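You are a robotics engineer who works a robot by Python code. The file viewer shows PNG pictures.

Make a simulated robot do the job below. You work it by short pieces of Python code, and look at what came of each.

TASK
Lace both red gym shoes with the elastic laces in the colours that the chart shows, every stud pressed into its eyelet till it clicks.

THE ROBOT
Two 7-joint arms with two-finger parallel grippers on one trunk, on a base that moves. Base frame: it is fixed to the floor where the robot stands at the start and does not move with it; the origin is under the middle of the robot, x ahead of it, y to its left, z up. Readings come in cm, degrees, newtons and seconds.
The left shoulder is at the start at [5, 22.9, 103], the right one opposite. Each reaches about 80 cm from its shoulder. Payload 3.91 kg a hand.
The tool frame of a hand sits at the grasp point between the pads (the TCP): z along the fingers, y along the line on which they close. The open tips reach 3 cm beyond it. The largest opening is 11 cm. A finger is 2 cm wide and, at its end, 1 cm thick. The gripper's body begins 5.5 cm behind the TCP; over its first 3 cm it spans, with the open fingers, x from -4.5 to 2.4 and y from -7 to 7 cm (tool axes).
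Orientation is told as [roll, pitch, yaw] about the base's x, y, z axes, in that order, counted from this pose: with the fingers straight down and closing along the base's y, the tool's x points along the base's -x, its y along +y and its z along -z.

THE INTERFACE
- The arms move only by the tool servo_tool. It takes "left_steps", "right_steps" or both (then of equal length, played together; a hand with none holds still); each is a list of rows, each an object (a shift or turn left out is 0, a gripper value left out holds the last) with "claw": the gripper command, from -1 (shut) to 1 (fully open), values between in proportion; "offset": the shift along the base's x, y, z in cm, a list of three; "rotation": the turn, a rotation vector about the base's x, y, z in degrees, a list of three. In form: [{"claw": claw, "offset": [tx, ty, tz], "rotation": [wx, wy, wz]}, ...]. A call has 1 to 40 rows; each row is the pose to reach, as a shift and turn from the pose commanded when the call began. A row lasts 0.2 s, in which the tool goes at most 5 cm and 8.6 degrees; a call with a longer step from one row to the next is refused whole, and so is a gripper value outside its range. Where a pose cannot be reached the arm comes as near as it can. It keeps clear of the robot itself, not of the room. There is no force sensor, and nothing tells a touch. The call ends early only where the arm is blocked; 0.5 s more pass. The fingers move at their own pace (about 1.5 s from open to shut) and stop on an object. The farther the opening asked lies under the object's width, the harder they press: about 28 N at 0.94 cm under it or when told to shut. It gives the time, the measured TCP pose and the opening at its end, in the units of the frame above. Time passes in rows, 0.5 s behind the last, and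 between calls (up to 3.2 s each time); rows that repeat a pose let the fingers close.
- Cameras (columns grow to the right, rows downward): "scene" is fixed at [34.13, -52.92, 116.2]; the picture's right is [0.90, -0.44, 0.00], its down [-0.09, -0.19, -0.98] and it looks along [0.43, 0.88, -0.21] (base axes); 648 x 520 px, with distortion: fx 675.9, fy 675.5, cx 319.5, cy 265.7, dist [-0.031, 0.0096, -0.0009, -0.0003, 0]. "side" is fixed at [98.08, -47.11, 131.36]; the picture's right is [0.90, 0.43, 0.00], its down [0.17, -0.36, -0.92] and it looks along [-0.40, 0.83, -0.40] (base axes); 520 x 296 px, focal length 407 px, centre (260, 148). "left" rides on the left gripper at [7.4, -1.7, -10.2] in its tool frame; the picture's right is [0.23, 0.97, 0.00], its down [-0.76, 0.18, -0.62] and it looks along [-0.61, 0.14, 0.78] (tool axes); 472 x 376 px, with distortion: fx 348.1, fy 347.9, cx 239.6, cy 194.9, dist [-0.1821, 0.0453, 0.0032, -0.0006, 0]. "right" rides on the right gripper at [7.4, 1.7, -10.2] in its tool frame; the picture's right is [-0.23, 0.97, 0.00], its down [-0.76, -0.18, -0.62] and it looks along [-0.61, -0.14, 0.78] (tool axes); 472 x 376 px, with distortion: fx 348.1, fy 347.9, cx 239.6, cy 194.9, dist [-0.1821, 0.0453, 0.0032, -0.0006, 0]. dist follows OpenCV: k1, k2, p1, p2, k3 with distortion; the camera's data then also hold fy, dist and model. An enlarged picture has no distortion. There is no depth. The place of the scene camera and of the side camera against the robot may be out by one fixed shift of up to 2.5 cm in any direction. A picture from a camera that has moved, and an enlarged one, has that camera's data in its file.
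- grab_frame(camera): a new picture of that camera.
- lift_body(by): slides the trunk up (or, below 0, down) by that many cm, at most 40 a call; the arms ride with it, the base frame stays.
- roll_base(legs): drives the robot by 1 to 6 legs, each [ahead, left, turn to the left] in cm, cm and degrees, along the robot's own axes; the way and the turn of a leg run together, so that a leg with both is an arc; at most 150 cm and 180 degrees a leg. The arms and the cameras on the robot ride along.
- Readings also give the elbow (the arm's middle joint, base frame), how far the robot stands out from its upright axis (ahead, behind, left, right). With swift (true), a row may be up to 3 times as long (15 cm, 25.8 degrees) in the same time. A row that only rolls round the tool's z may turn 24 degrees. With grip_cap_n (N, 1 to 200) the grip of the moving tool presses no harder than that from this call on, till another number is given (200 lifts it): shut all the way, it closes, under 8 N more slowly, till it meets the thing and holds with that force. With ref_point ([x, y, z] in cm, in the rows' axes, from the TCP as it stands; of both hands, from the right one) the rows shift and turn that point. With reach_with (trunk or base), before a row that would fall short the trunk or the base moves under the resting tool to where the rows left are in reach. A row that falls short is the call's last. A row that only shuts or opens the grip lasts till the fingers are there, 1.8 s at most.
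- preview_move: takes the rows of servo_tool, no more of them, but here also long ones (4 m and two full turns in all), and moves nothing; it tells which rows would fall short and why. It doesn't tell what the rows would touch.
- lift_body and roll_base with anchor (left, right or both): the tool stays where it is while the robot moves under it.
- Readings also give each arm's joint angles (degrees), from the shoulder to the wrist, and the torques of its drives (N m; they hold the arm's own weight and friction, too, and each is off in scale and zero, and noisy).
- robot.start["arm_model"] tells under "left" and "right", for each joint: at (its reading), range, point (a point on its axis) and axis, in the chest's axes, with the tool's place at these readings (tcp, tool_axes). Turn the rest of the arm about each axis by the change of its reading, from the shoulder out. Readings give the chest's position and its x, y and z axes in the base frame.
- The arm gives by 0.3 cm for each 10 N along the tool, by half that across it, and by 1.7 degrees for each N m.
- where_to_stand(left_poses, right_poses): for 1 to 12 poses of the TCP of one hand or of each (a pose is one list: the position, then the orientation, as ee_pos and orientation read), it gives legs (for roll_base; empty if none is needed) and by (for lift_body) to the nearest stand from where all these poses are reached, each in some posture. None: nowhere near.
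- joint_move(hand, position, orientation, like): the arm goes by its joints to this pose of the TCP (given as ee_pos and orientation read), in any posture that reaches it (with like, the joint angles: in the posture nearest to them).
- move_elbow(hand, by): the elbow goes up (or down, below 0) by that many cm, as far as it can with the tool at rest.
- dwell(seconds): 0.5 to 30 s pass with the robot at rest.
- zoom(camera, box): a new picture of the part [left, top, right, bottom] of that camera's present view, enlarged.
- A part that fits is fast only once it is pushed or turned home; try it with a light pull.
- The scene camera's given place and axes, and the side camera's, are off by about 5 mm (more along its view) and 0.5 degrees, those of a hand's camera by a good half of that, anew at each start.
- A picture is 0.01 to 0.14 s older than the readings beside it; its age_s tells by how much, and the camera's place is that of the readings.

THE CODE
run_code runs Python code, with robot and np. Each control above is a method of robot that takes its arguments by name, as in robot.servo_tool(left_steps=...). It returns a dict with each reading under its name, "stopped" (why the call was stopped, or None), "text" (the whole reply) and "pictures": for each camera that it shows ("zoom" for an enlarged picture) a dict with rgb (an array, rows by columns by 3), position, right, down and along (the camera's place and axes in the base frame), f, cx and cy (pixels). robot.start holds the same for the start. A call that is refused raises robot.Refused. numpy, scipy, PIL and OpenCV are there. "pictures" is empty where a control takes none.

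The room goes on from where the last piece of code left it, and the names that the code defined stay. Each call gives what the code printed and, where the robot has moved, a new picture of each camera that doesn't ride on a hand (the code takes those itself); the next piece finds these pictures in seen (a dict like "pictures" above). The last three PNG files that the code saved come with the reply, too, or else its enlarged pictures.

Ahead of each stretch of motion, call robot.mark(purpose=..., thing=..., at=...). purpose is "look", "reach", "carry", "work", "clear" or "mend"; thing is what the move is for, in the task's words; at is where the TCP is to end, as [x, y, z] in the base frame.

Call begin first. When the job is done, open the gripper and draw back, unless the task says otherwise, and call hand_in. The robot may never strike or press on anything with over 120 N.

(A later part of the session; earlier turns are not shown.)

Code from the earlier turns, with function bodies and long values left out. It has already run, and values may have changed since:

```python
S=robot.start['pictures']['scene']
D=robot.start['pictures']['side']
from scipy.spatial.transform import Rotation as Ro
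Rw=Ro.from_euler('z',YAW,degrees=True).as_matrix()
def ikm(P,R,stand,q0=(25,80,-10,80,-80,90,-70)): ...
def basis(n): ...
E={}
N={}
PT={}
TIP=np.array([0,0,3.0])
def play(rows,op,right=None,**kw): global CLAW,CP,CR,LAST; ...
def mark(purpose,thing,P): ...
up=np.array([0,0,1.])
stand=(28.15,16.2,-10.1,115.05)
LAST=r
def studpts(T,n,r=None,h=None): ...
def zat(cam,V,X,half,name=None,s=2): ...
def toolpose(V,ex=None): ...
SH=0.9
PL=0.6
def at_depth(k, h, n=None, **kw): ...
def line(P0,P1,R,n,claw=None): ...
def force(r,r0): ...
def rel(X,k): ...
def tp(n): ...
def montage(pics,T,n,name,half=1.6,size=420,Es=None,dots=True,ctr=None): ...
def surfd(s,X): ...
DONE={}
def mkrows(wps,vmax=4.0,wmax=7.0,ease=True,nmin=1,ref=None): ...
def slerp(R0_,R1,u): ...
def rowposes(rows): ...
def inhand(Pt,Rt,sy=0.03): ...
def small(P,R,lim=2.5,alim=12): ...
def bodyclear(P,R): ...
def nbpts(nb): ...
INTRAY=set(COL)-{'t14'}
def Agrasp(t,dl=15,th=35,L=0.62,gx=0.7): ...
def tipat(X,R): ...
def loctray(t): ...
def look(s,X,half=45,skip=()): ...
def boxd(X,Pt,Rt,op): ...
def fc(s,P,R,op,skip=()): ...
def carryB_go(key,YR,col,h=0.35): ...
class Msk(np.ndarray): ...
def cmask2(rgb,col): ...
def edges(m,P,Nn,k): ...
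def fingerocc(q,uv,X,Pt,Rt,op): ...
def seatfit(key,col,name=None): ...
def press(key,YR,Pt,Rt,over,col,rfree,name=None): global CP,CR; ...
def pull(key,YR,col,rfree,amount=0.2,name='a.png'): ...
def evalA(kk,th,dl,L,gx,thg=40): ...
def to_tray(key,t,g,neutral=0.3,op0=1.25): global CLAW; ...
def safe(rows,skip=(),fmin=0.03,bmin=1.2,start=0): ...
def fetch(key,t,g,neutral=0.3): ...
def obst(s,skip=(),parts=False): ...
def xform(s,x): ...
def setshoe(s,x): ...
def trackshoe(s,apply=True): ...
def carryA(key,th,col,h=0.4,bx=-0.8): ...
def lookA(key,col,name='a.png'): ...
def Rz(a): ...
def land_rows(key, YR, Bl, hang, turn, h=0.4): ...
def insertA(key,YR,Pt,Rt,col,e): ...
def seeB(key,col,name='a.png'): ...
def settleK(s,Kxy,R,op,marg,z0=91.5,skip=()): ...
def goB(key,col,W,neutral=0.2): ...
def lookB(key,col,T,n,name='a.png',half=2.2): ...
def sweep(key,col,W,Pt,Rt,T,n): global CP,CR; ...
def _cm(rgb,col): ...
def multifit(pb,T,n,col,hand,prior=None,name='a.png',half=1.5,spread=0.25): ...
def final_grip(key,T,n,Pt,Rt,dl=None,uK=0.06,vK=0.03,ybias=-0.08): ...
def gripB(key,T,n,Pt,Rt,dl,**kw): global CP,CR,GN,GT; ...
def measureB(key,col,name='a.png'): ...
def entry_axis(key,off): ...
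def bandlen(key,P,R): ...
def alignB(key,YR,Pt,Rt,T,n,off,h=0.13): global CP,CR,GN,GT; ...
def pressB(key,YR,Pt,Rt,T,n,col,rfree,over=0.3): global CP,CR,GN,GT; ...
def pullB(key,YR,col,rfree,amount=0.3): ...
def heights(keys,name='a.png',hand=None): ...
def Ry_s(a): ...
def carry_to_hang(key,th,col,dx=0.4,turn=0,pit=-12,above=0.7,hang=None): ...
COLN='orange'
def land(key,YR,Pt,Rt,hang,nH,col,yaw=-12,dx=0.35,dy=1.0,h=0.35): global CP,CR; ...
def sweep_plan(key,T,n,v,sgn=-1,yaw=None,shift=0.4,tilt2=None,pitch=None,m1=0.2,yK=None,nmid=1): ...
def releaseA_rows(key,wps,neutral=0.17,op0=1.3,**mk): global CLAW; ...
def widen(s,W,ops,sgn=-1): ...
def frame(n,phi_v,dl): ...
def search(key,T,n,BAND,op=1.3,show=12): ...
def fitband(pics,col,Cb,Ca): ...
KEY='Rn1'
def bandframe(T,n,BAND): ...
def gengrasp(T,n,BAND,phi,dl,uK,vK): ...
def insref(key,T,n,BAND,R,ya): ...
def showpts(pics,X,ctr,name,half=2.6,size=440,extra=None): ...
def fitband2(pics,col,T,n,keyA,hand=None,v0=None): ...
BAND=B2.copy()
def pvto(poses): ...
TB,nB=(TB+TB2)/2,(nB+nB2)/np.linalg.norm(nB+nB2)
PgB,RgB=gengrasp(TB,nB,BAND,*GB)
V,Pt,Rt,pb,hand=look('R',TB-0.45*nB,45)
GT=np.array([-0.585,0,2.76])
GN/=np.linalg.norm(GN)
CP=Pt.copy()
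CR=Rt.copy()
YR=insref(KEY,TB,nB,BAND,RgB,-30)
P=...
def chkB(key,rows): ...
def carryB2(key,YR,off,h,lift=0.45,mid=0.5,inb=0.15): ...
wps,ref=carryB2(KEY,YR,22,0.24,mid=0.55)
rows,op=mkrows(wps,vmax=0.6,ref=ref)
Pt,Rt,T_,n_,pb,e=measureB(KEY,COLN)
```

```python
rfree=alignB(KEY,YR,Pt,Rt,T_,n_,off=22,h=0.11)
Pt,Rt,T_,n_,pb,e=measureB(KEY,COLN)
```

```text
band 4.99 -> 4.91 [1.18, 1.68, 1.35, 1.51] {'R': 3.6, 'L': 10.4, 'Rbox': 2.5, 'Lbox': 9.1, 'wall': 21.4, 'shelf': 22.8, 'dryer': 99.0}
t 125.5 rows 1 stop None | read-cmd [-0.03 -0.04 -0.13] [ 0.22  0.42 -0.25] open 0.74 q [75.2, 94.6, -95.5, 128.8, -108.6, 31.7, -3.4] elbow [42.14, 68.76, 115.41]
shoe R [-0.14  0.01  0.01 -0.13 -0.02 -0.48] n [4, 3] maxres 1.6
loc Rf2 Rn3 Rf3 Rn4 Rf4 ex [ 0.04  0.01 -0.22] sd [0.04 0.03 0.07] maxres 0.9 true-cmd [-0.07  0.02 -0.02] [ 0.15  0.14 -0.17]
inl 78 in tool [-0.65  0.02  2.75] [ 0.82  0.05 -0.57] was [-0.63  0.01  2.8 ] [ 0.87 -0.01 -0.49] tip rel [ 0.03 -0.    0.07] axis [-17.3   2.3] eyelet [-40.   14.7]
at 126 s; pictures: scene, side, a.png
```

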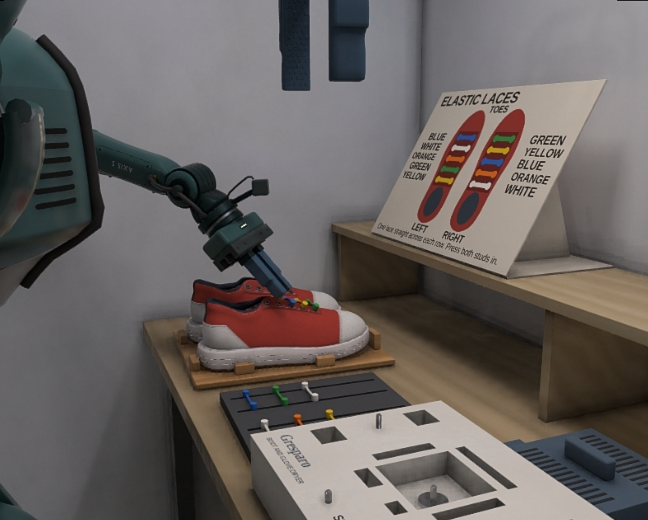

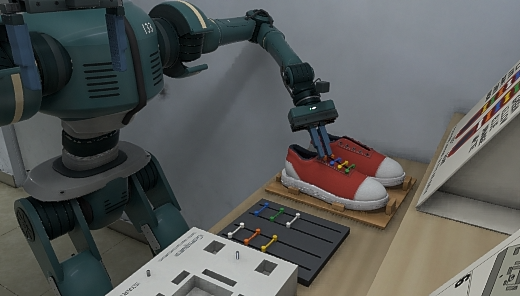

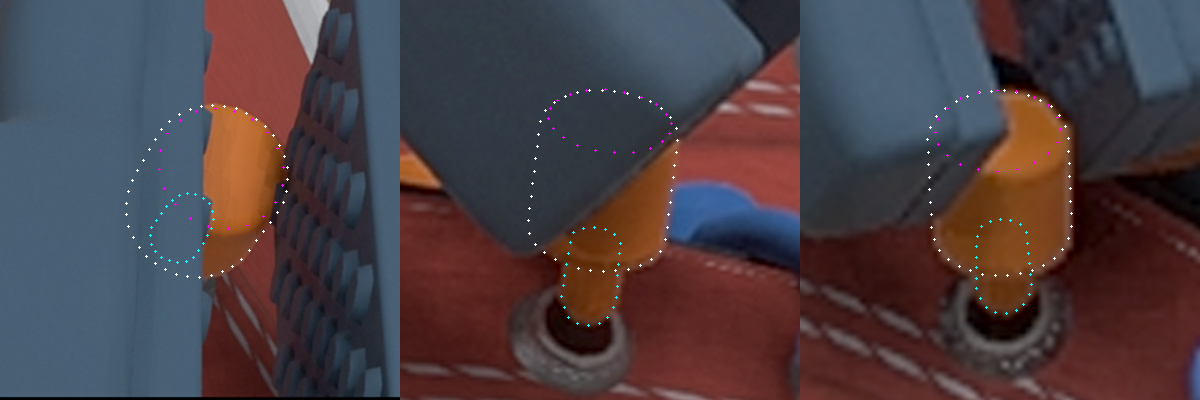

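```python
GT=Rt.T@(T_-Pt); GN=Rt.T@n_
Pt,Rt,T_,n_,pb,e=measureB(KEY,COLN)
assert np.hypot(e[0],e[1])<0.2
u,uh=pressB(KEY,YR,Pt,Rt,T_,n_,COLN,rfree,over=0.32)
```

```text
shoe R [-0.14  0.01  0.01 -0.13 -0.02 -0.48] n [4, 3] maxres 1.5
loc Rf2 Rn3 Rf3 Rn4 Rf4 ex [ 0.04  0.01 -0.22] sd [0.04 0.03 0.07] maxres 0.8 true-cmd [-0.07  0.02 -0.02] [ 0.15  0.14 -0.17]
inl 78 in tool [-0.65  0.02  2.75] [ 0.82  0.05 -0.57] was [-0.65  0.02  2.75] [ 0.82  0.05 -0.57] tip rel [0.03 0.   0.07] axis [-17.6   2.6] eyelet [-40.   14.7]
  off 24.1 end clear [0.64, 1.27, 0.69, 1.08]
Traceback (most recent call last):
  File "code122", line 4, in <module>
    u,uh=pressB(KEY,YR,Pt,Rt,T_,n_,COLN,rfree,over=0.32)
         ~~~~~~^^^^^^^^^^^^^^^^^^^^^^^^^^^^^^^^^^^^^^^^^
  File "code85", line 12, in pressB
    r=play(rows,0.0); F=force(r,rfree); print('  press force',F,round(F@N[key],1))
  File "code21", line 30, in play
    r=robot.servo_tool(left_steps=rows,**kw)
Refused: row 2 steps farther than a row can; nothing moved
at 126 s; pictures: scene, side, a.png
```

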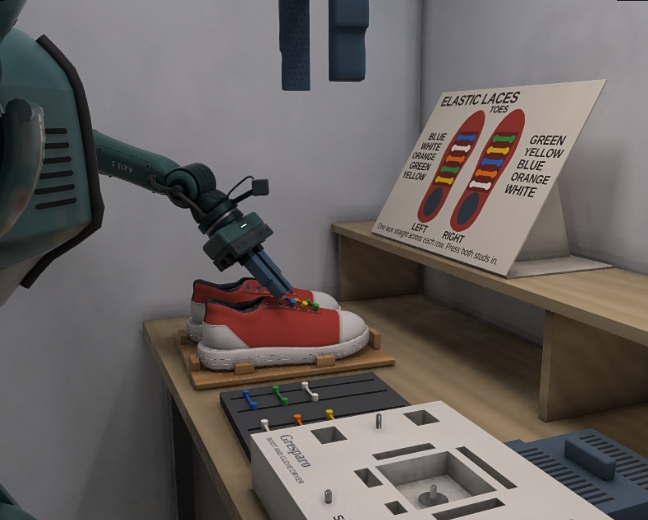

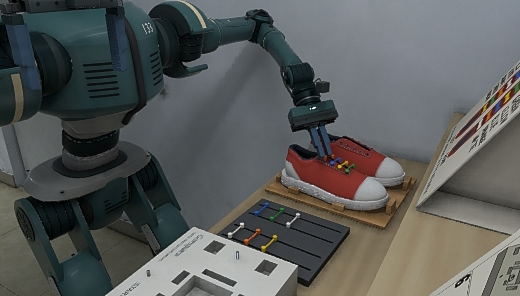

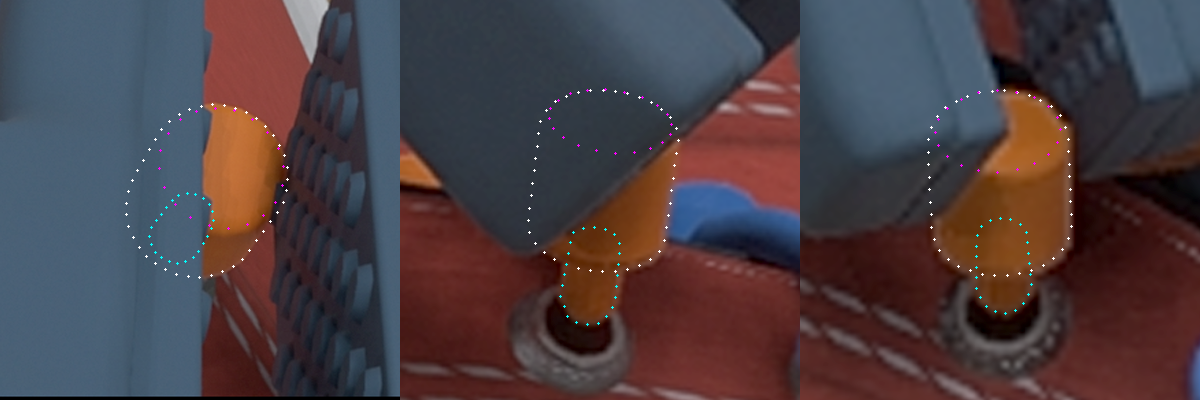

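```python
def pressB(key,YR,Pt,Rt,T,n,col,rfree,over=0.3):
    global CP,CR,GT,GN
    GT=Rt.T@(T-Pt); GN=Rt.T@n; CP=Pt.copy(); CR=Rt.copy()
    a,b,nn=basis(N[key]); sg=1 if key[1]=='n' else -1; off=np.degrees(np.arctan2((n@a)*sg,n@nn)); e=rel(T-1.5*n,key)
    steps=[(min(e[2],0.06),1)] if np.hypot(e[0],e[1])>0.05 or e[2]>0.2 else []
    if off<17: steps+=[(-0.12,0.95),(-0.27,0.55),(-0.45,0.15),(-0.68,0),(-PL-over,0)]
    elif off<26: steps+=[(-0.1,0.95),(-0.2,0.7),(-0.3,0.44),(-0.43,0.18),(-0.65,0),(-PL-over,0)]
    else: steps+=[(-0.08,0.96),(-0.16,0.77),(-0.24,0.57),(-0.33,0.37),(-0.45,0.17),(-0.66,0),(-PL-over,0)]
    rows=[]; side=n@b
    for h,w in steps:
        ax=entry_axis(key,off*w)+0.6*w*side*b; ax/=np.linalg.norm(ax)
        P,R=at_depth(key,h,n=ax,roll_ref=YR); P=P-sg*a*0.12*np.sin(np.radians(off*w))*(h<0); rows+=line(P,P,R,1)
    small(P,R,2.8,40); print('  off',round(off,1),'end clear',fc(key[0],*at_depth(key,-PL,roll_ref=YR),0.74,(key,)),bodyclear(P,R))
    txt=robot.preview_move(left_steps=rows)['text']; assert txt.startswith('every row'),txt
    mark('work',col+' lace: press its second stud into the eyelet',P)
    r=play(rows,0.0); F=force(r,rfree); print('  press force',F,round(F@N[key],1))
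    trackshoe(key[0]); return seatfit(key,col,'b.png')
u,uh=pressB(KEY,YR,Pt,Rt,T_,n_,COLN,rfree,over=0.32)
```

```text
off 24.1 end clear [0.64, 1.27, 0.69, 1.08] {'R': 4.6, 'L': 10.2, 'Rbox': 3.5, 'Lbox': 9.6, 'wall': 29.0, 'shelf': 21.1, 'dryer': 99.0}
t 127.0 rows 6 stop None | read-cmd [ 0.04 -0.39  0.14] [-0.16 -0.5   0.03] open 0.74 q [77.4, 80.3, -91.4, 131.7, -124.4, 65.9, 12.9] elbow [49.33, 66.36, 114.12]
  press force [-0.33  8.07 -2.72] -7.4
shoe R [-0.11 -0.01  0.01 -0.12 -0.04 -0.38] n [4, 3] maxres 1.7
loc Rf1 Rf2 Rn3 Rf3 Rn4 Ln4 Rf4 ex [ 0.03 -0.05 -0.09] sd [0.03 0.03 0.05] maxres 1.9 true-cmd [ 0.1  -0.31  0.32] [-0.2  -0.51 -0.03]
  underside: outline [0.03 0.01 0.2 ] inl 38 by hand [ 0.05 -0.01  0.13]
at 127 s; pictures: scene, side, b.png
```

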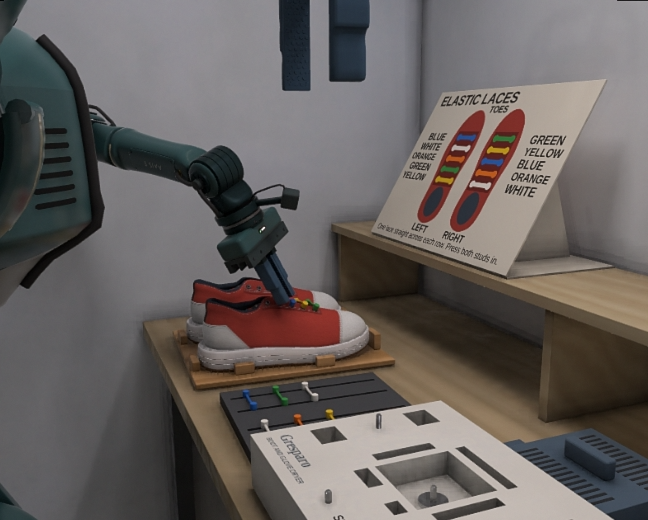

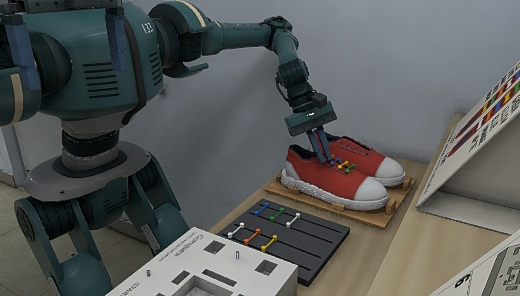

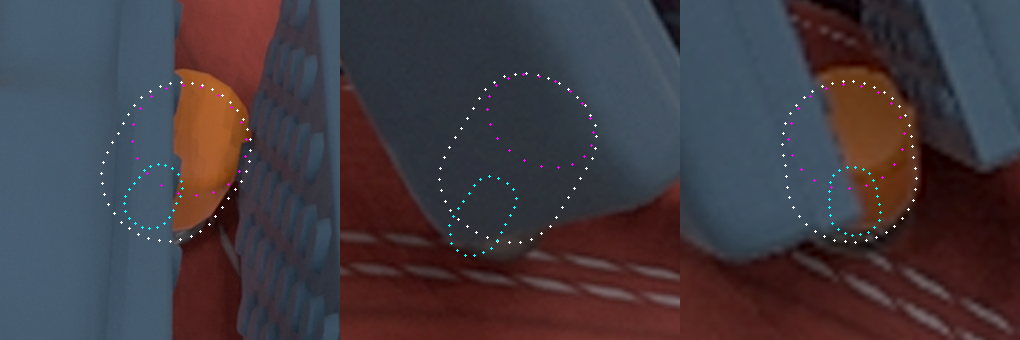

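```python
def pressmore(key,d,col,rfree,name='b.png',side=np.zeros(3)):
    P=CP-d*N[key]+side
    mark('work',col+' lace: press its stud home',P)
    r=play(line(CP,P,CR,1),0.0); F=force(r,rfree); print('  press force',F,round(F@N[key],1))
    trackshoe(key[0]); return seatfit(key,col,name)
u,uh=pressmore(KEY,0.22,COLN,rfree)
```

```text
t 127.5 rows 1 stop None | read-cmd [ 0.03 -0.28  0.26] [-0.29 -0.68 -0.04] open 0.74 q [77.0, 80.6, -91.5, 131.6, -124.7, 65.3, 12.7] elbow [48.93, 66.67, 114.03]
  press force [ 0.05  7.68 -4.65] -8.5
shoe R [-0.11  0.    0.01 -0.11 -0.07 -0.28] n [4, 2] maxres 1.6
loc Rf1 Rf2 Rn3 Rf3 Rn4 Ln4 Rf4 ex [-0.13 -0.03 -0.14] sd [0.03 0.03 0.05] maxres 1.3 true-cmd [ 0.08 -0.26  0.28] [-0.24 -0.59 -0.11]
  underside: outline [ 0.02  0.02 -0.09] inl 37 by hand [ 0.04 -0.01 -0.14]
at 128 s; pictures: scene, side, b.png
```

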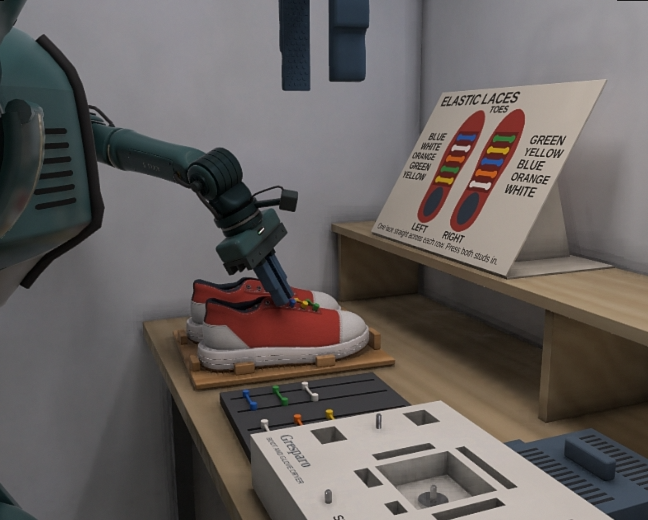

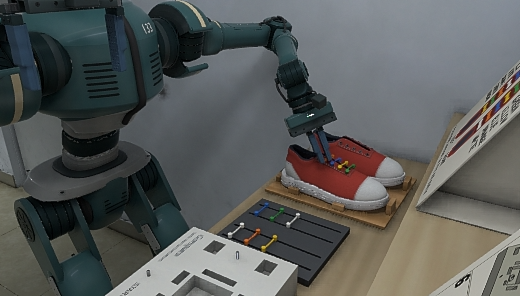

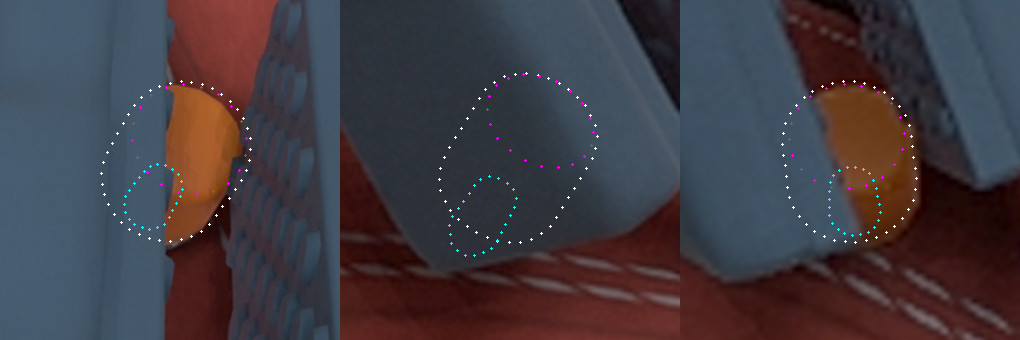

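```python
u,uh=pullB(KEY,YR,COLN,rfree,amount=0.22)
```

```text
t 128.3 rows 2 stop None | read-cmd [ 0.14 -0.04 -0.31] [ 0.05 -0.12  0.27] open 0.74 q [77.3, 79.6, -91.2, 131.3, -124.1, 66.8, 13.1] elbow [49.64, 66.4, 113.84]
  pull force [-1.35  2.64  5.36] 2.1
shoe R [-0.01 -0.13  0.05 -0.13  0.15 -0.2 ] n [4, 2] maxres 1.5
  eyelet came along by 0.14
loc Rf1 Rf2 Rn3 Rf3 Rn4 Ln4 Rf4 ex [-0.01 -0.01 -0.06] sd [0.03 0.03 0.05] maxres 1.2 true-cmd [ 0.1   0.08 -0.23] [ 0.14 -0.07  0.23]
  underside: outline [ 0.02  0.01 -0.07] inl 35 by hand [ 0.04 -0.01 -0.13]
at 128 s; pictures: scene, side, a.png
```

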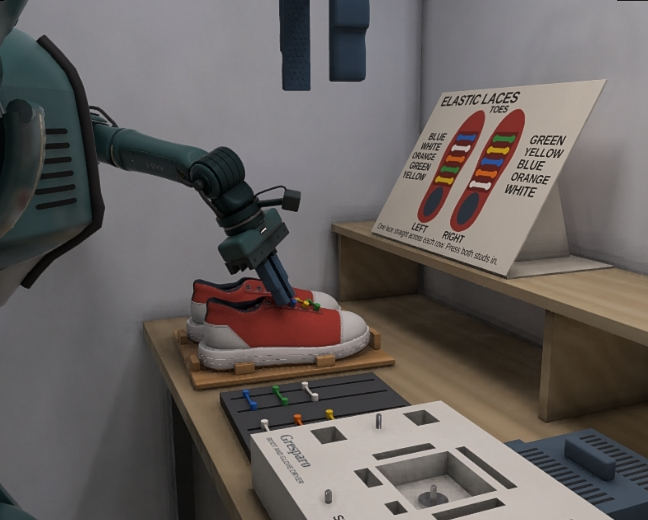

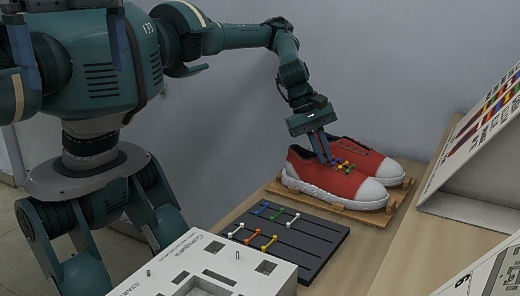

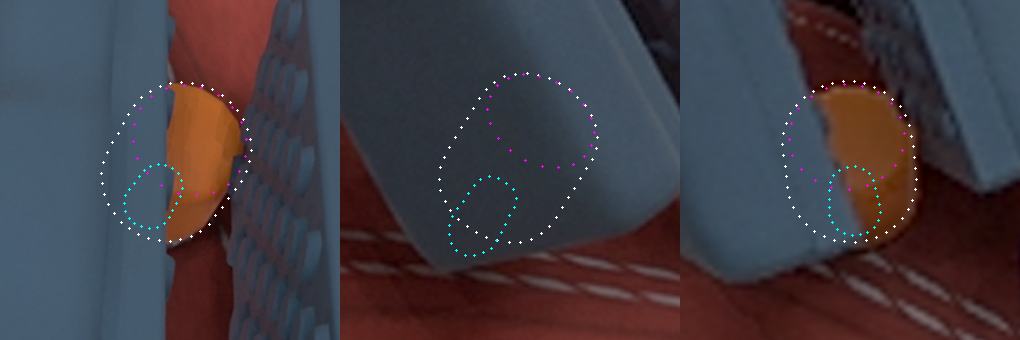

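```python
DONE[KEY]=COLN
Pt,Rt=toolpose(robot.grab_frame(camera='left')['pictures']['left'])
heights(['Rn2','Rn3','Rn4'],hand=(CP,CR,0.74))
G=dict(dl=24,th=44,L=0.62,gx=0.78)
for th in (40,45,50,55):
    for dl in (20,24,28): evalA('Rf0',th,dl,0.62,0.78)
```

```text
Rn2 blue underside [-0.01  0.02  0.04] axis [-34.6  12.5] [-33.8  15.4] inl 87
Rn3 yellow underside [0.01 0.   0.01] axis [-28.8  17.2] [-28.3  16.5] inl 93
Rn4 green underside [ 0.02  0.02 -0.03] axis [-26.3  16.1] [-23.6  17.8] inl 91
Rf0 th 40 dl 20 gx 0.78 [0.35, 0.52, 0.08, 0.83] 0.05 {'R': 7.1, 'L': 2.3, 'Rbox': 6.4, 'Lbox': 0.7, 'wall': 11.8, 'shelf': 10.5, 'dryer': 99.0} [36. 29.]
Rf0 th 40 dl 24 gx 0.78 [0.33, 0.52, 0.03, 0.8] -0.01 {'R': 7.3, 'L': 2.7, 'Rbox': 6.7, 'Lbox': 1.3, 'wall': 13.1, 'shelf': 9.7, 'dryer': 99.0} [32.2 30.4]
Rf0 th 40 dl 28 gx 0.78 [0.32, 0.51, -0.03, 0.76] -0.07 {'R': 6.8, 'L': 3.2, 'Rbox': 6.7, 'Lbox': 1.9, 'wall': 14.4, 'shelf': 9.0, 'dryer': 99.0} [28.3 31.7]
Rf0 th 45 dl 20 gx 0.78 [0.35, 0.61, 0.18, 0.94] 0.18 {'R': 6.9, 'L': 1.8, 'Rbox': 6.2, 'Lbox': 0.3, 'wall': 11.7, 'shelf': 10.1, 'dryer': 99.0} [36.6 31.1]
Rf0 th 45 dl 24 gx 0.78 [0.34, 0.6, 0.12, 0.9] 0.12 {'R': 7.1, 'L': 2.3, 'Rbox': 6.5, 'Lbox': 0.9, 'wall': 12.9, 'shelf': 9.2, 'dryer': 99.0} [32.8 32.7]
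Rf0 th 45 dl 28 gx 0.78 [0.32, 0.59, 0.06, 0.86] 0.06 {'R': 6.9, 'L': 2.7, 'Rbox': 6.7, 'Lbox': 1.4, 'wall': 14.3, 'shelf': 8.3, 'dryer': 99.0} [29.  34.3]
Rf0 th 50 dl 20 gx 0.78 [0.35, 0.71, 0.3, 1.03] 0.3 {'R': 6.7, 'L': 1.4, 'Rbox': 6.1, 'Lbox': -0.2, 'wall': 11.5, 'shelf': 9.7, 'dryer': 99.0} [37.2 33. ]
Rf0 th 50 dl 24 gx 0.78 [0.34, 0.7, 0.23, 1.0] 0.23 {'R': 6.9, 'L': 1.9, 'Rbox': 6.4, 'Lbox': 0.4, 'wall': 12.7, 'shelf': 8.7, 'dryer': 99.0} [33.6 35. ]
Rf0 th 50 dl 28 gx 0.78 [0.33, 0.68, 0.17, 0.95] 0.17 {'R': 7.0, 'L': 2.3, 'Rbox': 6.6, 'Lbox': 1.0, 'wall': 14.0, 'shelf': 7.8, 'dryer': 99.0} [29.9 36.8]
Rf0 th 55 dl 20 gx 0.78 [0.36, 0.81, 0.41, 1.12] 0.41 {'R': 6.5, 'L': 1.0, 'Rbox': 6.0, 'Lbox': -0.5, 'wall': 11.2, 'shelf': 9.3, 'dryer': 99.0} [38. 35.]
Rf0 th 55 dl 24 gx 0.78 [0.34, 0.79, 0.35, 1.08] 0.35 {'R': 6.7, 'L': 1.4, 'Rbox': 6.2, 'Lbox': 0.0, 'wall': 12.4, 'shelf': 8.3, 'dryer': 99.0} [34.4 37.2]
Rf0 th 55 dl 28 gx 0.78 [0.33, 0.77, 0.28, 1.03] 0.28 {'R': 6.8, 'L': 1.8, 'Rbox': 6.5, 'Lbox': 0.6, 'wall': 13.6, 'shelf': 7.3, 'dryer': 99.0} [30.8 39.3]
at 128 s; pictures: a.png
```

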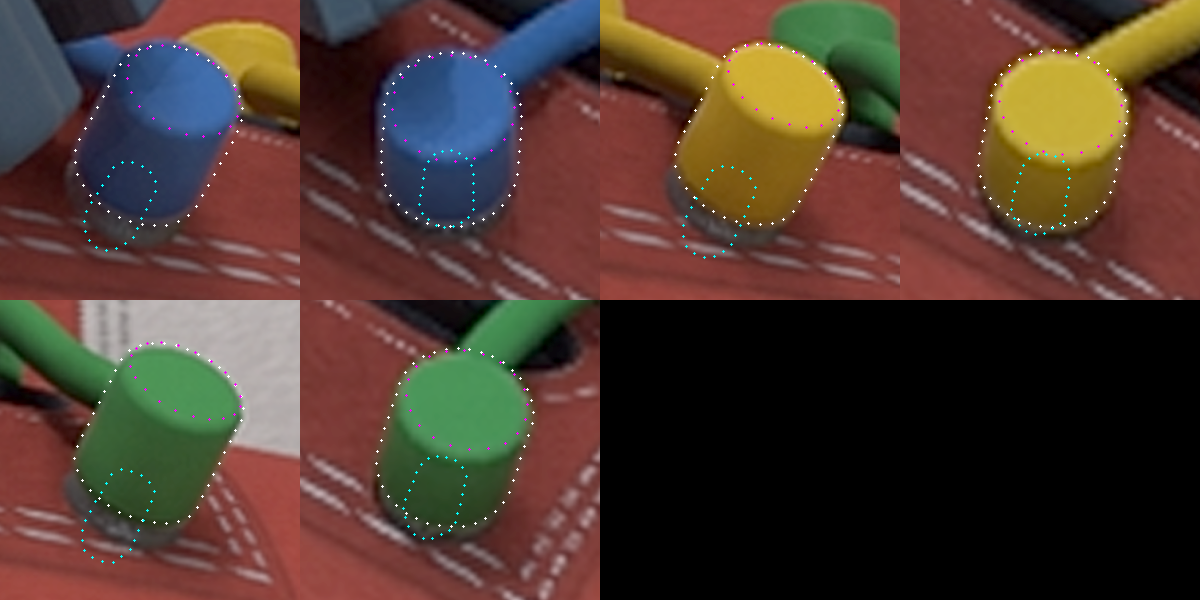

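```python
G=dict(dl=24,th=46,L=0.62,gx=0.78)
Pg,Rg,gt,gn=Agrasp('t12f',**G)
def alignz(R,z):
    ax=np.cross(R[:,2],z); s_=np.linalg.norm(ax); return Ro.from_rotvec(ax/s_*np.arctan2(s_,R[:,2]@z)).as_matrix()@R
Rp=slerp(alignz(Rg,-N['Rn2']),Rg,0.3)
top=E['Rn2']+(SH+0.04)*N['Rn2']
Pp=top+0.7*N['Rn2']-Rp@[0,0,3]
print(TIP,tp(-Rp[:,2]),Ro.from_matrix(Rp@CR.T).magnitude()*57.3,fc('R',Pp-1.0*N['Rn2'],Rp,0.05,('Rn2',)),bodyclear(Pp,Rp))
Rm=slerp(CR,Rp,0.5); Xm=0.5*(top+E['Rn1']+SH*N['Rn1'])+1.5*N['Rn2']+0.3*up
rows,op=releaseA_rows('Rn1',[(Xm-Rm@[0,0,3],Rm,0.9),(Pp,Rp,0.0)],neutral=0.2,op0=1.25,vmax=1.5)
OB=np.vstack([nbpts('Rn1')])
for (P,R),r_ in zip(rowposes(rows),rows): print(round((r_['claw']+1)*5.5,2),fc('R',P,R,max((r_['claw']+1)*5.5,0.0),('Rn1',)),boxd(OB,P,R,(r_['claw']+1)*5.5).min().round(2))
print(robot.preview_move(left_steps=rows)['text'])
```

```text
[0. 0. 3.] [-28.6  16.2] 50.529903284687784 [0.79, 0.73, 0.1, 0.65] {'R': 8.8, 'L': 10.6, 'Rbox': 8.7, 'Lbox': 10.6, 'wall': 35.4, 'shelf': 9.7, 'dryer': 99.0}
0.0 [0.54, 1.1, 0.77, 1.22] -0.34
1.25 [0.54, 1.1, 0.72, 1.09] 0.16
1.31 [1.41, 1.71, 1.46, 1.82] 0.49
1.35 [1.98, 2.21, 1.95, 2.34] 1.07
1.32 [2.0, 2.23, 1.94, 2.33] 1.1
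1.22 [2.05, 2.31, 1.9, 2.31] 1.12
1.08 [2.12, 2.42, 1.84, 2.28] 1.18
0.92 [2.2, 2.58, 1.79, 2.25] 1.26
0.76 [2.23, 2.57, 1.69, 2.15] 1.29
0.56 [2.16, 2.36, 1.46, 1.93] 1.2
0.36 [2.02, 2.1, 1.18, 1.65] 1.06
0.16 [1.87, 1.84, 0.92, 1.39] 0.92
0.0 [1.73, 1.63, 0.7, 1.18] 0.82
every row is in reach
at 128 s; pictures: scene, side
```

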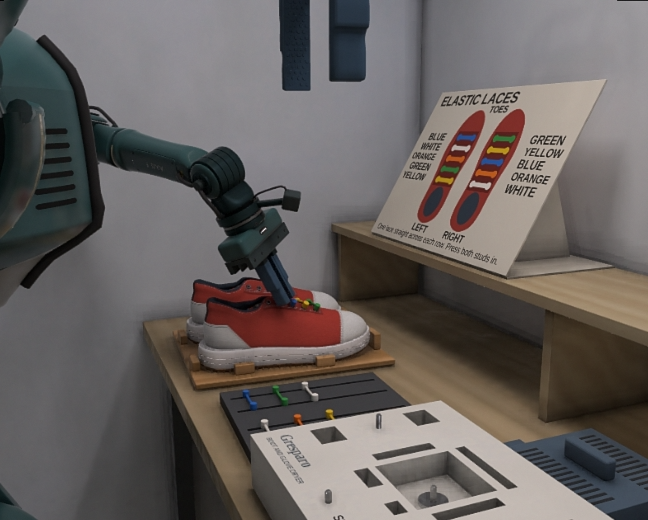

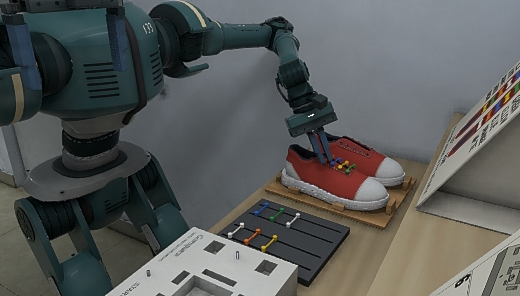

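```python
mark('reach','blue lace: its near stud, to press it fully home',Pp-0.7*N['Rn2'])
rfree=play(rows,op)
trackshoe('R')
V,Pt,Rt,pb,hand=look('R',E['Rn2']+N['Rn2'],60)
print('tip over eyelet',rel(Pt+Rt@TIP,'Rn2'))
heights(['Rn1','Rn2','Rn3','Rn4'],hand=hand)
```

```text
t 131.6 rows 13 stop None | read-cmd [ 0.1  -0.02 -0.16] [ 0.5  -0.13  0.03] open 0.02 q [92.4, 41.4, -107.1, 92.7, -94.5, 106.9, 7.5] elbow [64.97, 52.38, 116.03]
shoe R [-0.04 -0.08 -0.   -0.08  0.04 -0.2 ] n [4, 4] maxres 1.1
loc Ln0 Ln1 Rf1 Ln2 Rf2 Rn3 Rf3 Rn4 Rf4 ex [-0.14 -0.01  0.02] sd [0.03 0.04 0.06] maxres 1.4 true-cmd [ 0.17  0.07 -0.08] [ 0.37 -0.21 -0.06]
tip over eyelet [0.22 0.02 1.64]
Rn1 orange underside [ 0.04  0.04 -0.08] axis [-38.9  13.8] [-40.  15.] inl 94
Rn2 blue underside [ 0.2   0.26 -0.24] axis [-31.8  12.2] [-33.9  15.3] inl 34
Rn3 yellow underside [-0.   -0.01  0.03] axis [-28.5  16.7] [-28.3  16.4] inl 100
Rn4 green underside [ 0.    0.02 -0.01] axis [-25.9  16.6] [-23.7  17.6] inl 97
at 132 s; pictures: scene, side, a.png
```

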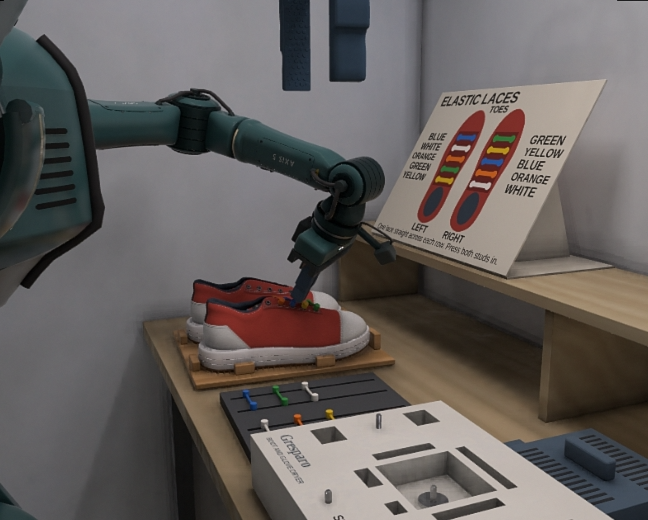

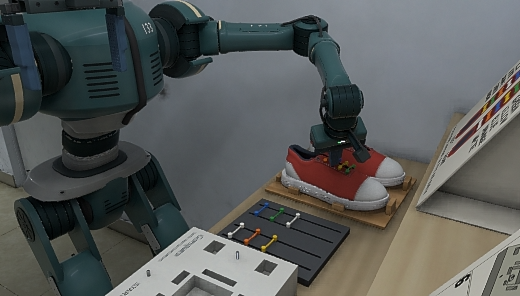

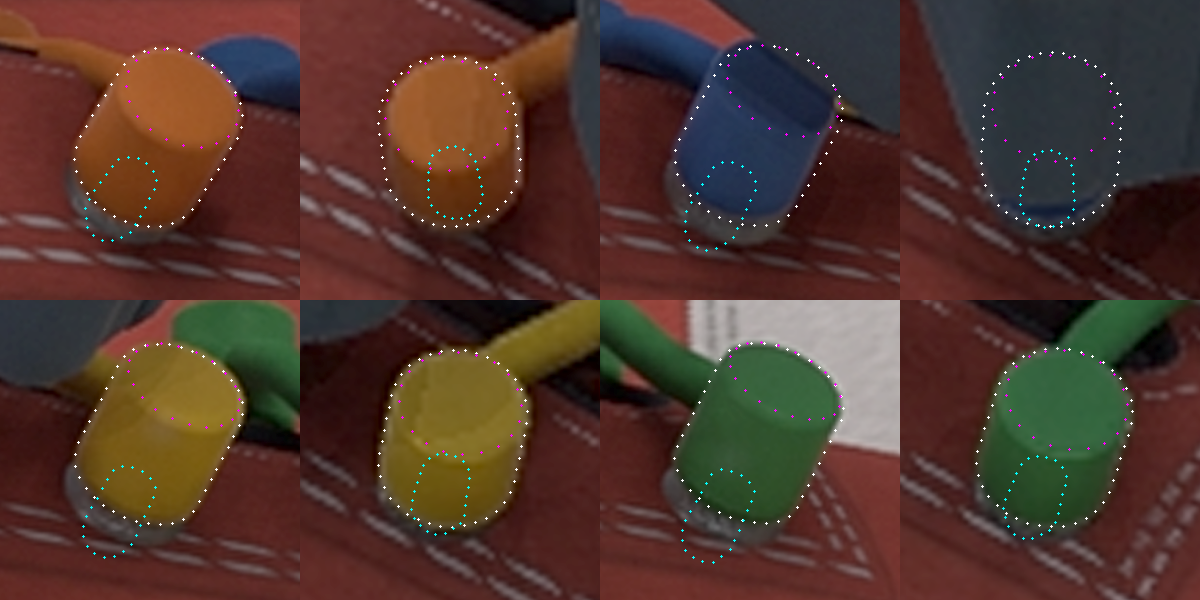

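```python
CP=Pt.copy(); CR=Rt.copy()
n=N['Rn2']; Ptouch=E['Rn2']+(SH+0.08)*n-CR@TIP
mark('work','blue lace: press its near stud fully home',Ptouch-0.36*n)
rows=line(CP,Ptouch+0.15*n,CR,1)+line(Ptouch+0.15*n,Ptouch-0.36*n,CR,2)
r=play(rows,0.0); F=force(r,rfree); print(F,F@n)
trackshoe('R')
V,Pt,Rt,pb,hand=look('R',E['Rn2']+N['Rn2'],60)
print('tip over eyelet',rel(Pt+Rt@TIP,'Rn2'))
montage(pb[1:],E['Rn2']+SH*n,n,'a.png',half=1.4,size=420)
```

```text
t 132.6 rows 3 stop None | read-cmd [ 0.04 -0.12  0.21] [ 0.01 -0.24 -0.01] open 0.02 q [93.5, 41.7, -110.4, 93.3, -93.9, 104.1, 7.8] elbow [64.59, 52.4, 116.78]
[-1.14  1.41 -3.85] -4.067349645099287
shoe R [-0.04 -0.07 -0.   -0.05  0.03 -0.17] n [4, 4] maxres 1.2
loc Ln0 Ln1 Rf1 Ln2 Rf2 Rn3 Rf3 Rn4 Rf4 ex [-0.07  0.06  0.  ] sd [0.03 0.03 0.06] maxres 1.5 true-cmd [ 0.1  -0.13  0.16] [-0.06 -0.19 -0.1 ]
tip over eyelet [ 0.08 -0.01  0.84]
at 133 s; pictures: scene, side, a.png
```

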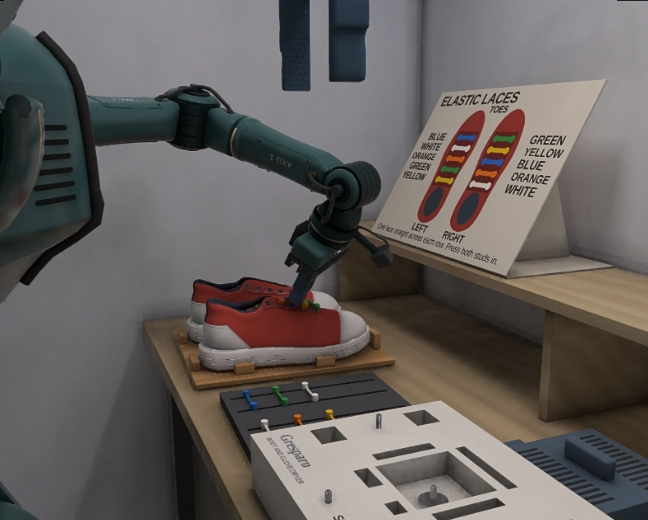

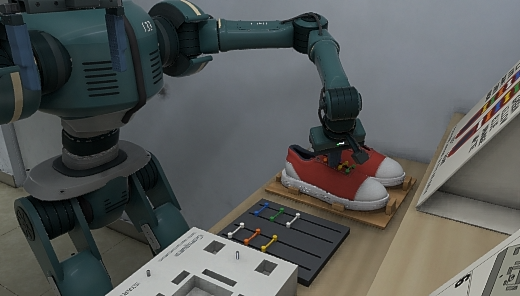

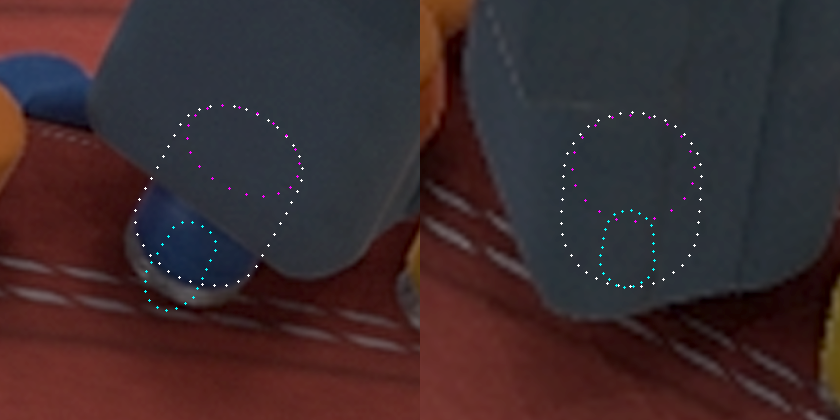

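```python
r=play(line(CP,CP-0.2*n,CR,1),0.0); F=force(r,rfree); print(F,F@n)
trackshoe('R')
V,Pt,Rt,pb,hand=look('R',E['Rn2']+N['Rn2'],60)
print('tip over eyelet',rel(Pt+Rt@TIP,'Rn2'))
montage(pb[1:],E['Rn2']+SH*n,n,'a.png',half=1.4,size=420)
```

```text
t 132.9 rows 1 stop None | read-cmd [ 0.07 -0.2   0.37] [ 0.01 -0.24 -0.01] open 0.02 q [93.6, 41.8, -110.4, 93.4, -94.0, 104.1, 7.8] elbow [64.3, 52.49, 116.52]
[-1.44  3.69 -6.5 ] -7.556907973097624
shoe R [-0.04 -0.07 -0.   -0.04  0.03 -0.16] n [4, 4] maxres 1.1
loc Ln0 Ln1 Ln2 Rf2 Rn3 Ln3 Rf3 Rn4 Rf4 ex [-0.06  0.07 -0.01] sd [0.03 0.04 0.06] maxres 1.4 true-cmd [ 0.13 -0.22  0.33] [-0.11 -0.26 -0.16]
tip over eyelet [0.09 0.   0.84]
at 133 s; pictures: scene, side, a.png
```

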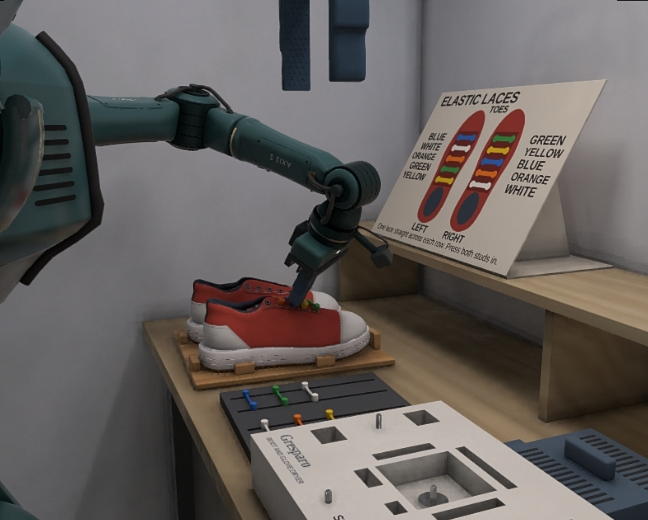

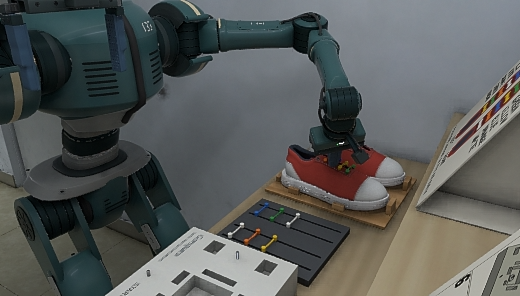

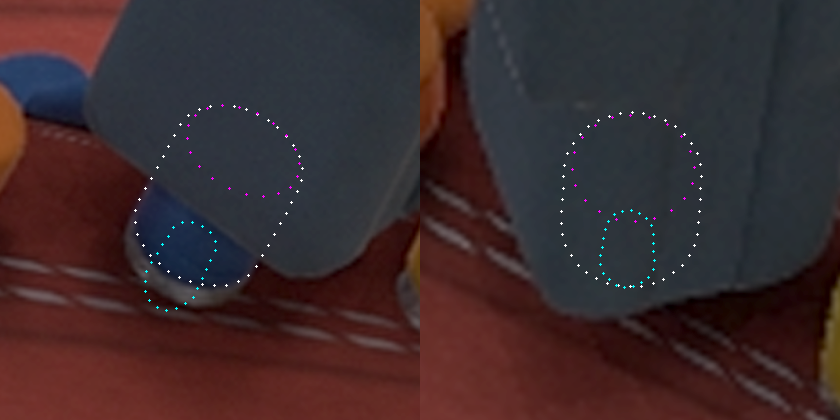

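```python
r=play(line(CP,CP-0.2*n,CR,1),0.0); F=force(r,rfree); print(F,F@n)
trackshoe('R')
V,Pt,Rt,pb,hand=look('R',E['Rn2']+N['Rn2'],60)
print('tip over eyelet',rel(Pt+Rt@TIP,'Rn2'))
montage(pb[1:],E['Rn2']+SH*n,n,'a.png',half=1.4,size=420)
```

```text
t 133.4 rows 1 stop None | read-cmd [ 0.07 -0.32  0.52] [-0.09 -0.44 -0.06] open 0.02 q [93.5, 41.9, -110.4, 93.6, -94.1, 103.9, 7.8] elbow [64.3, 52.49, 116.52]
[ -2.44   4.3  -10.18] -11.010285521487843
shoe R [-0.04 -0.07 -0.   -0.03  0.03 -0.16] n [4, 4] maxres 1.1
loc Ln0 Ln1 Rf1 Ln2 Rf2 Rn3 Rf3 Rn4 Rf4 ex [-0.01  0.03 -0.  ] sd [0.03 0.03 0.06] maxres 1.5 true-cmd [ 0.12 -0.33  0.47] [-0.1  -0.46 -0.2 ]
tip over eyelet [ 0.06 -0.01  0.81]
at 134 s; pictures: scene, side, a.png
```

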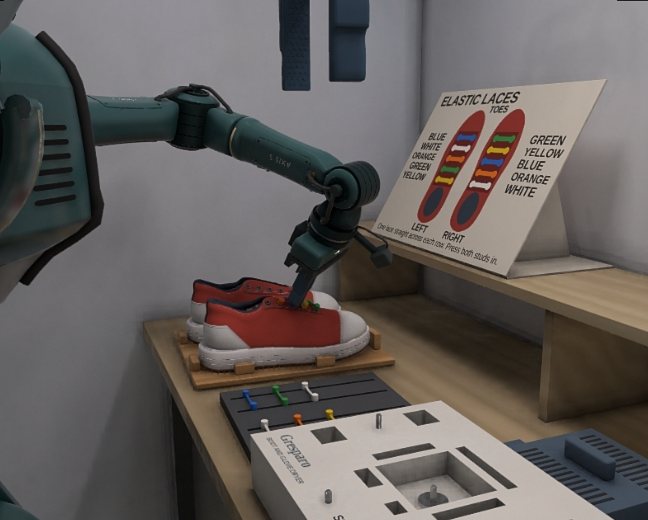

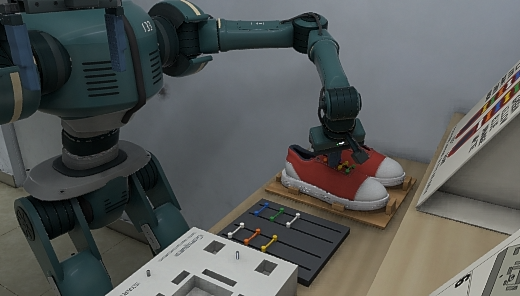

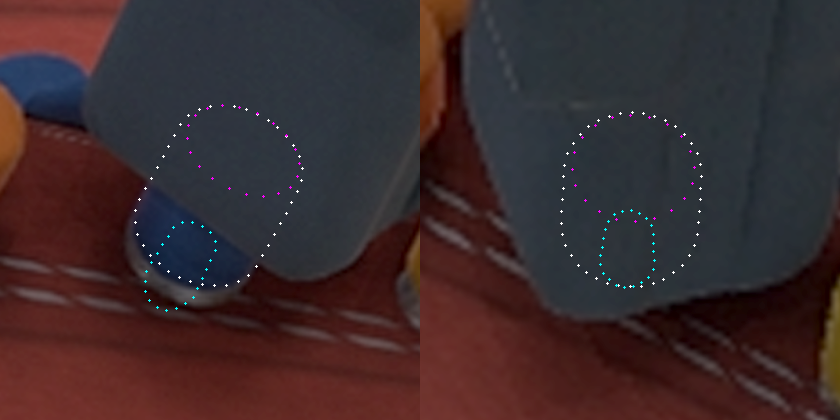

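```python
for t in ('t10f','t11f','t12f','t20f','t21f','t22f','t12n','t20n'): print(t,PT[t],Rw.T@PT[t])
q0=LAST['left_joint angles']
for t in ('t10f','t11f','t12f','t20f','t21f','t22f'):
    for th,dl in ((46,24),(-42,24),(-42,15)):
        P,R,gt,gn=Agrasp(t,dl,th,0.62,0.78); bc=bodyclear(P,R)
        oth=np.vstack([studpts(PT[k_],up) for k_ in PT if k_[:3] in INTRAY and k_!=t])
        print(t,th,dl,'dryer',bc['dryer'],'R',bc['R'],'studs',boxd(oth,P,R,1.9).min().round(2),ikm(P,R,stand,q0))
```

```text
t10f [64.15 29.14 80.47] [59.92 37.05 80.47]
t11f [68.29 28.6  80.47] [64.1  37.05 80.47]
t12f [72.44 28.09 80.43] [68.28 37.07 80.43]
t20f [62.87 19.25 80.45] [59.92 27.08 80.45]
t21f [67.02 18.76 80.43] [64.09 27.13 80.43]
t22f [71.16 18.22 80.44] [68.27 27.12 80.44]
t12n [71.88 23.77 80.45] [68.27 32.71 80.45]
t20n [62.31 14.95 80.46] [59.9  22.75 80.46]
t10f 46 24 dryer 99.0 R 5.3 studs 2.03 (array([  87.,   36., -114.,  109.,  -89.,   87.,   32.]), 0.0, array([ 66.,  50., 113.]))
t10f -42 24 dryer 99.0 R 5.3 studs 1.32 (array([  85.,   37., -119.,  131., -127.,   90.,  -28.]), 0.0, array([ 65.,  50., 112.]))
t10f -42 15 dryer 99.0 R 5.8 studs 1.25 (array([  81.,   45., -112.,  130., -123.,   85.,  -38.]), 0.0, array([ 63.,  54., 111.]))
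t11f 46 24 dryer 99.0 R 5.3 studs 1.33 (array([  87.,   33., -114.,  100.,  -86.,   87.,   25.]), 0.0, array([ 66.,  48., 113.]))
t11f -42 24 dryer 99.0 R 5.3 studs 1.32 (array([  85.,   38., -116.,  123., -125.,   87.,  -36.]), 0.0, array([ 65.,  51., 112.]))
t11f -42 15 dryer 99.0 R 5.8 studs 1.24 (array([  82.,   44., -110.,  122., -120.,   82.,  -45.]), 0.0, array([ 64.,  54., 111.]))
t12f 46 24 dryer 99.0 R 5.2 studs 1.32 (array([  87.,   30., -114.,   90.,  -84.,   88.,   18.]), 0.0, array([ 67.,  47., 113.]))
t12f -42 24 dryer 99.0 R 5.2 studs 1.91 (array([  85.,   37., -114.,  115., -123.,   85.,  -43.]), 0.0, array([ 65.,  50., 112.]))
t12f -42 15 dryer 99.0 R 5.7 studs 2.11 (array([  83.,   42., -108.,  113., -117.,   80.,  -52.]), 0.0, array([ 64.,  53., 111.]))
t20f 46 24 dryer 0.5 R 5.3 studs 2.01 (array([  86.,   18., -113.,  100.,  -82.,   85.,   39.]), 0.0, array([ 68.,  40., 112.]))
t20f -42 24 dryer 0.5 R 5.3 studs 1.31 (array([  87.,   15., -118.,  119., -116.,   89.,  -19.]), 0.0, array([ 68.,  39., 113.]))
t20f -42 15 dryer 2.5 R 5.7 studs 1.23 (array([  86.,   22., -114.,  120., -114.,   83.,  -26.]), 0.0, array([ 68.,  43., 112.]))
t21f 46 24 dryer 0.5 R 5.2 studs 1.32 (array([  87.,   16., -113.,   90.,  -80.,   86.,   31.]), 0.0, array([ 68.,  39., 113.]))
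t21f -42 24 dryer 0.5 R 5.2 studs 1.32 (array([  87.,   17., -116.,  113., -115.,   87.,  -27.]), 0.0, array([ 68.,  40., 113.]))
t21f -42 15 dryer 2.5 R 5.7 studs 1.25 (array([  86.,   24., -112.,  113., -113.,   82.,  -34.]), 0.0, array([ 68.,  43., 112.]))
t22f 46 24 dryer 0.5 R 5.2 studs 1.33 (array([  87.,   14., -113.,   80.,  -79.,   88.,   23.]), 0.0, array([ 68.,  38., 112.]))
t22f -42 24 dryer 0.5 R 5.2 studs 1.92 (array([  86.,   18., -113.,  105., -116.,   87.,  -36.]), 0.0, array([ 68.,  40., 112.]))
t22f -42 15 dryer 2.5 R 5.7 studs 2.11 (array([  85.,   23., -110.,  105., -111.,   81.,  -42.]), 0.0, array([ 68.,  43., 112.]))
at 134 s; pictures: none, as the robot has not moved
```

```python
G=dict(dl=24,th=46,L=0.62,gx=0.78); t='t12f'
Pg,Rg,gt,gn=Agrasp(t,**G)
X0=CP+CR@TIP; X1=X0+1.9*N['Rn2']; X3=Pg+Rg@TIP
X2=np.array([0.5*X1[0]+0.5*X3[0],35.0,X1[2]+0.3]); R2=slerp(CR,Rg,0.6)
wps=[(tipat(X1,CR),CR,0.3),(tipat(X2,R2),R2,1.9),(Pg+4.2*up+[0,0.6,0],Rg,1.9),(Pg+1.2*up,Rg,1.9)]
rows,op=mkrows(wps,vmax=3.8); safe(rows,('Rn2',))
mark('reach','white lace',Pg); play(rows,op)
V,Pt,Rt,obs=loctray(t); assert any(o[1]==t for o in obs)
trackshoe('R'); heights(['Rn1','Rn2','Rn3','Rn4'])
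Xc=(E['Rn0']+E['Rf0'])/2
montage([zat('scene',S,[Xc],54),zat('side',D,[Xc],44)],Xc,up,'b.png',half=4,size=640,dots=False,ctr=Xc)
pz=zat('left',V,[PT[t]-0.45*up],60); montage([pz],PT[t],up,'c.png',half=2,size=500)
```

```text
7 rows; least clearance finger-shoe, finger-studs, body-shoe, room [1.01 0.45 6.1  9.8 ] every row is in reach
t 135.4 rows 7 stop None | read-cmd [-0.   -0.2   0.09] [-0.11  0.14  0.08] open 1.89 q [85.6, 30.5, -110.6, 90.1, -86.0, 89.9, 18.2] elbow [66.81, 47.15, 113.12]
['t12f', 't12n', 't11n', 't10n']
loc: ex [-0.   -0.08 -0.14  0.02 -0.01  0.07] maxres 0.7 true-cmd [ 0.09 -0.15  0.06] [-0.1   0.17 -0.04]
shoe R [-0.04 -0.07 -0.   -0.02  0.09 -0.27] n [2, 3] maxres 0.7
Rn1 orange underside [ 0.14  0.14 -0.23] axis [-39.9  13.4] [-40.1  15. ] inl 55
Rn2 blue underside [ 0.01  0.   -0.07] axis [-32.   13.5] [-34.   15.3] inl 77
Rn3 yellow underside [-0.06  0.6  -0.91] axis [-28.2  16.9] [-28.4  16.4] inl 49
Rn4 green underside [-0.01  0.69 -1.01] axis [-19.7  14.7] [-23.7  17.7] inl 47
at 135 s; pictures: scene, side, a.png, b.png, c.png
```

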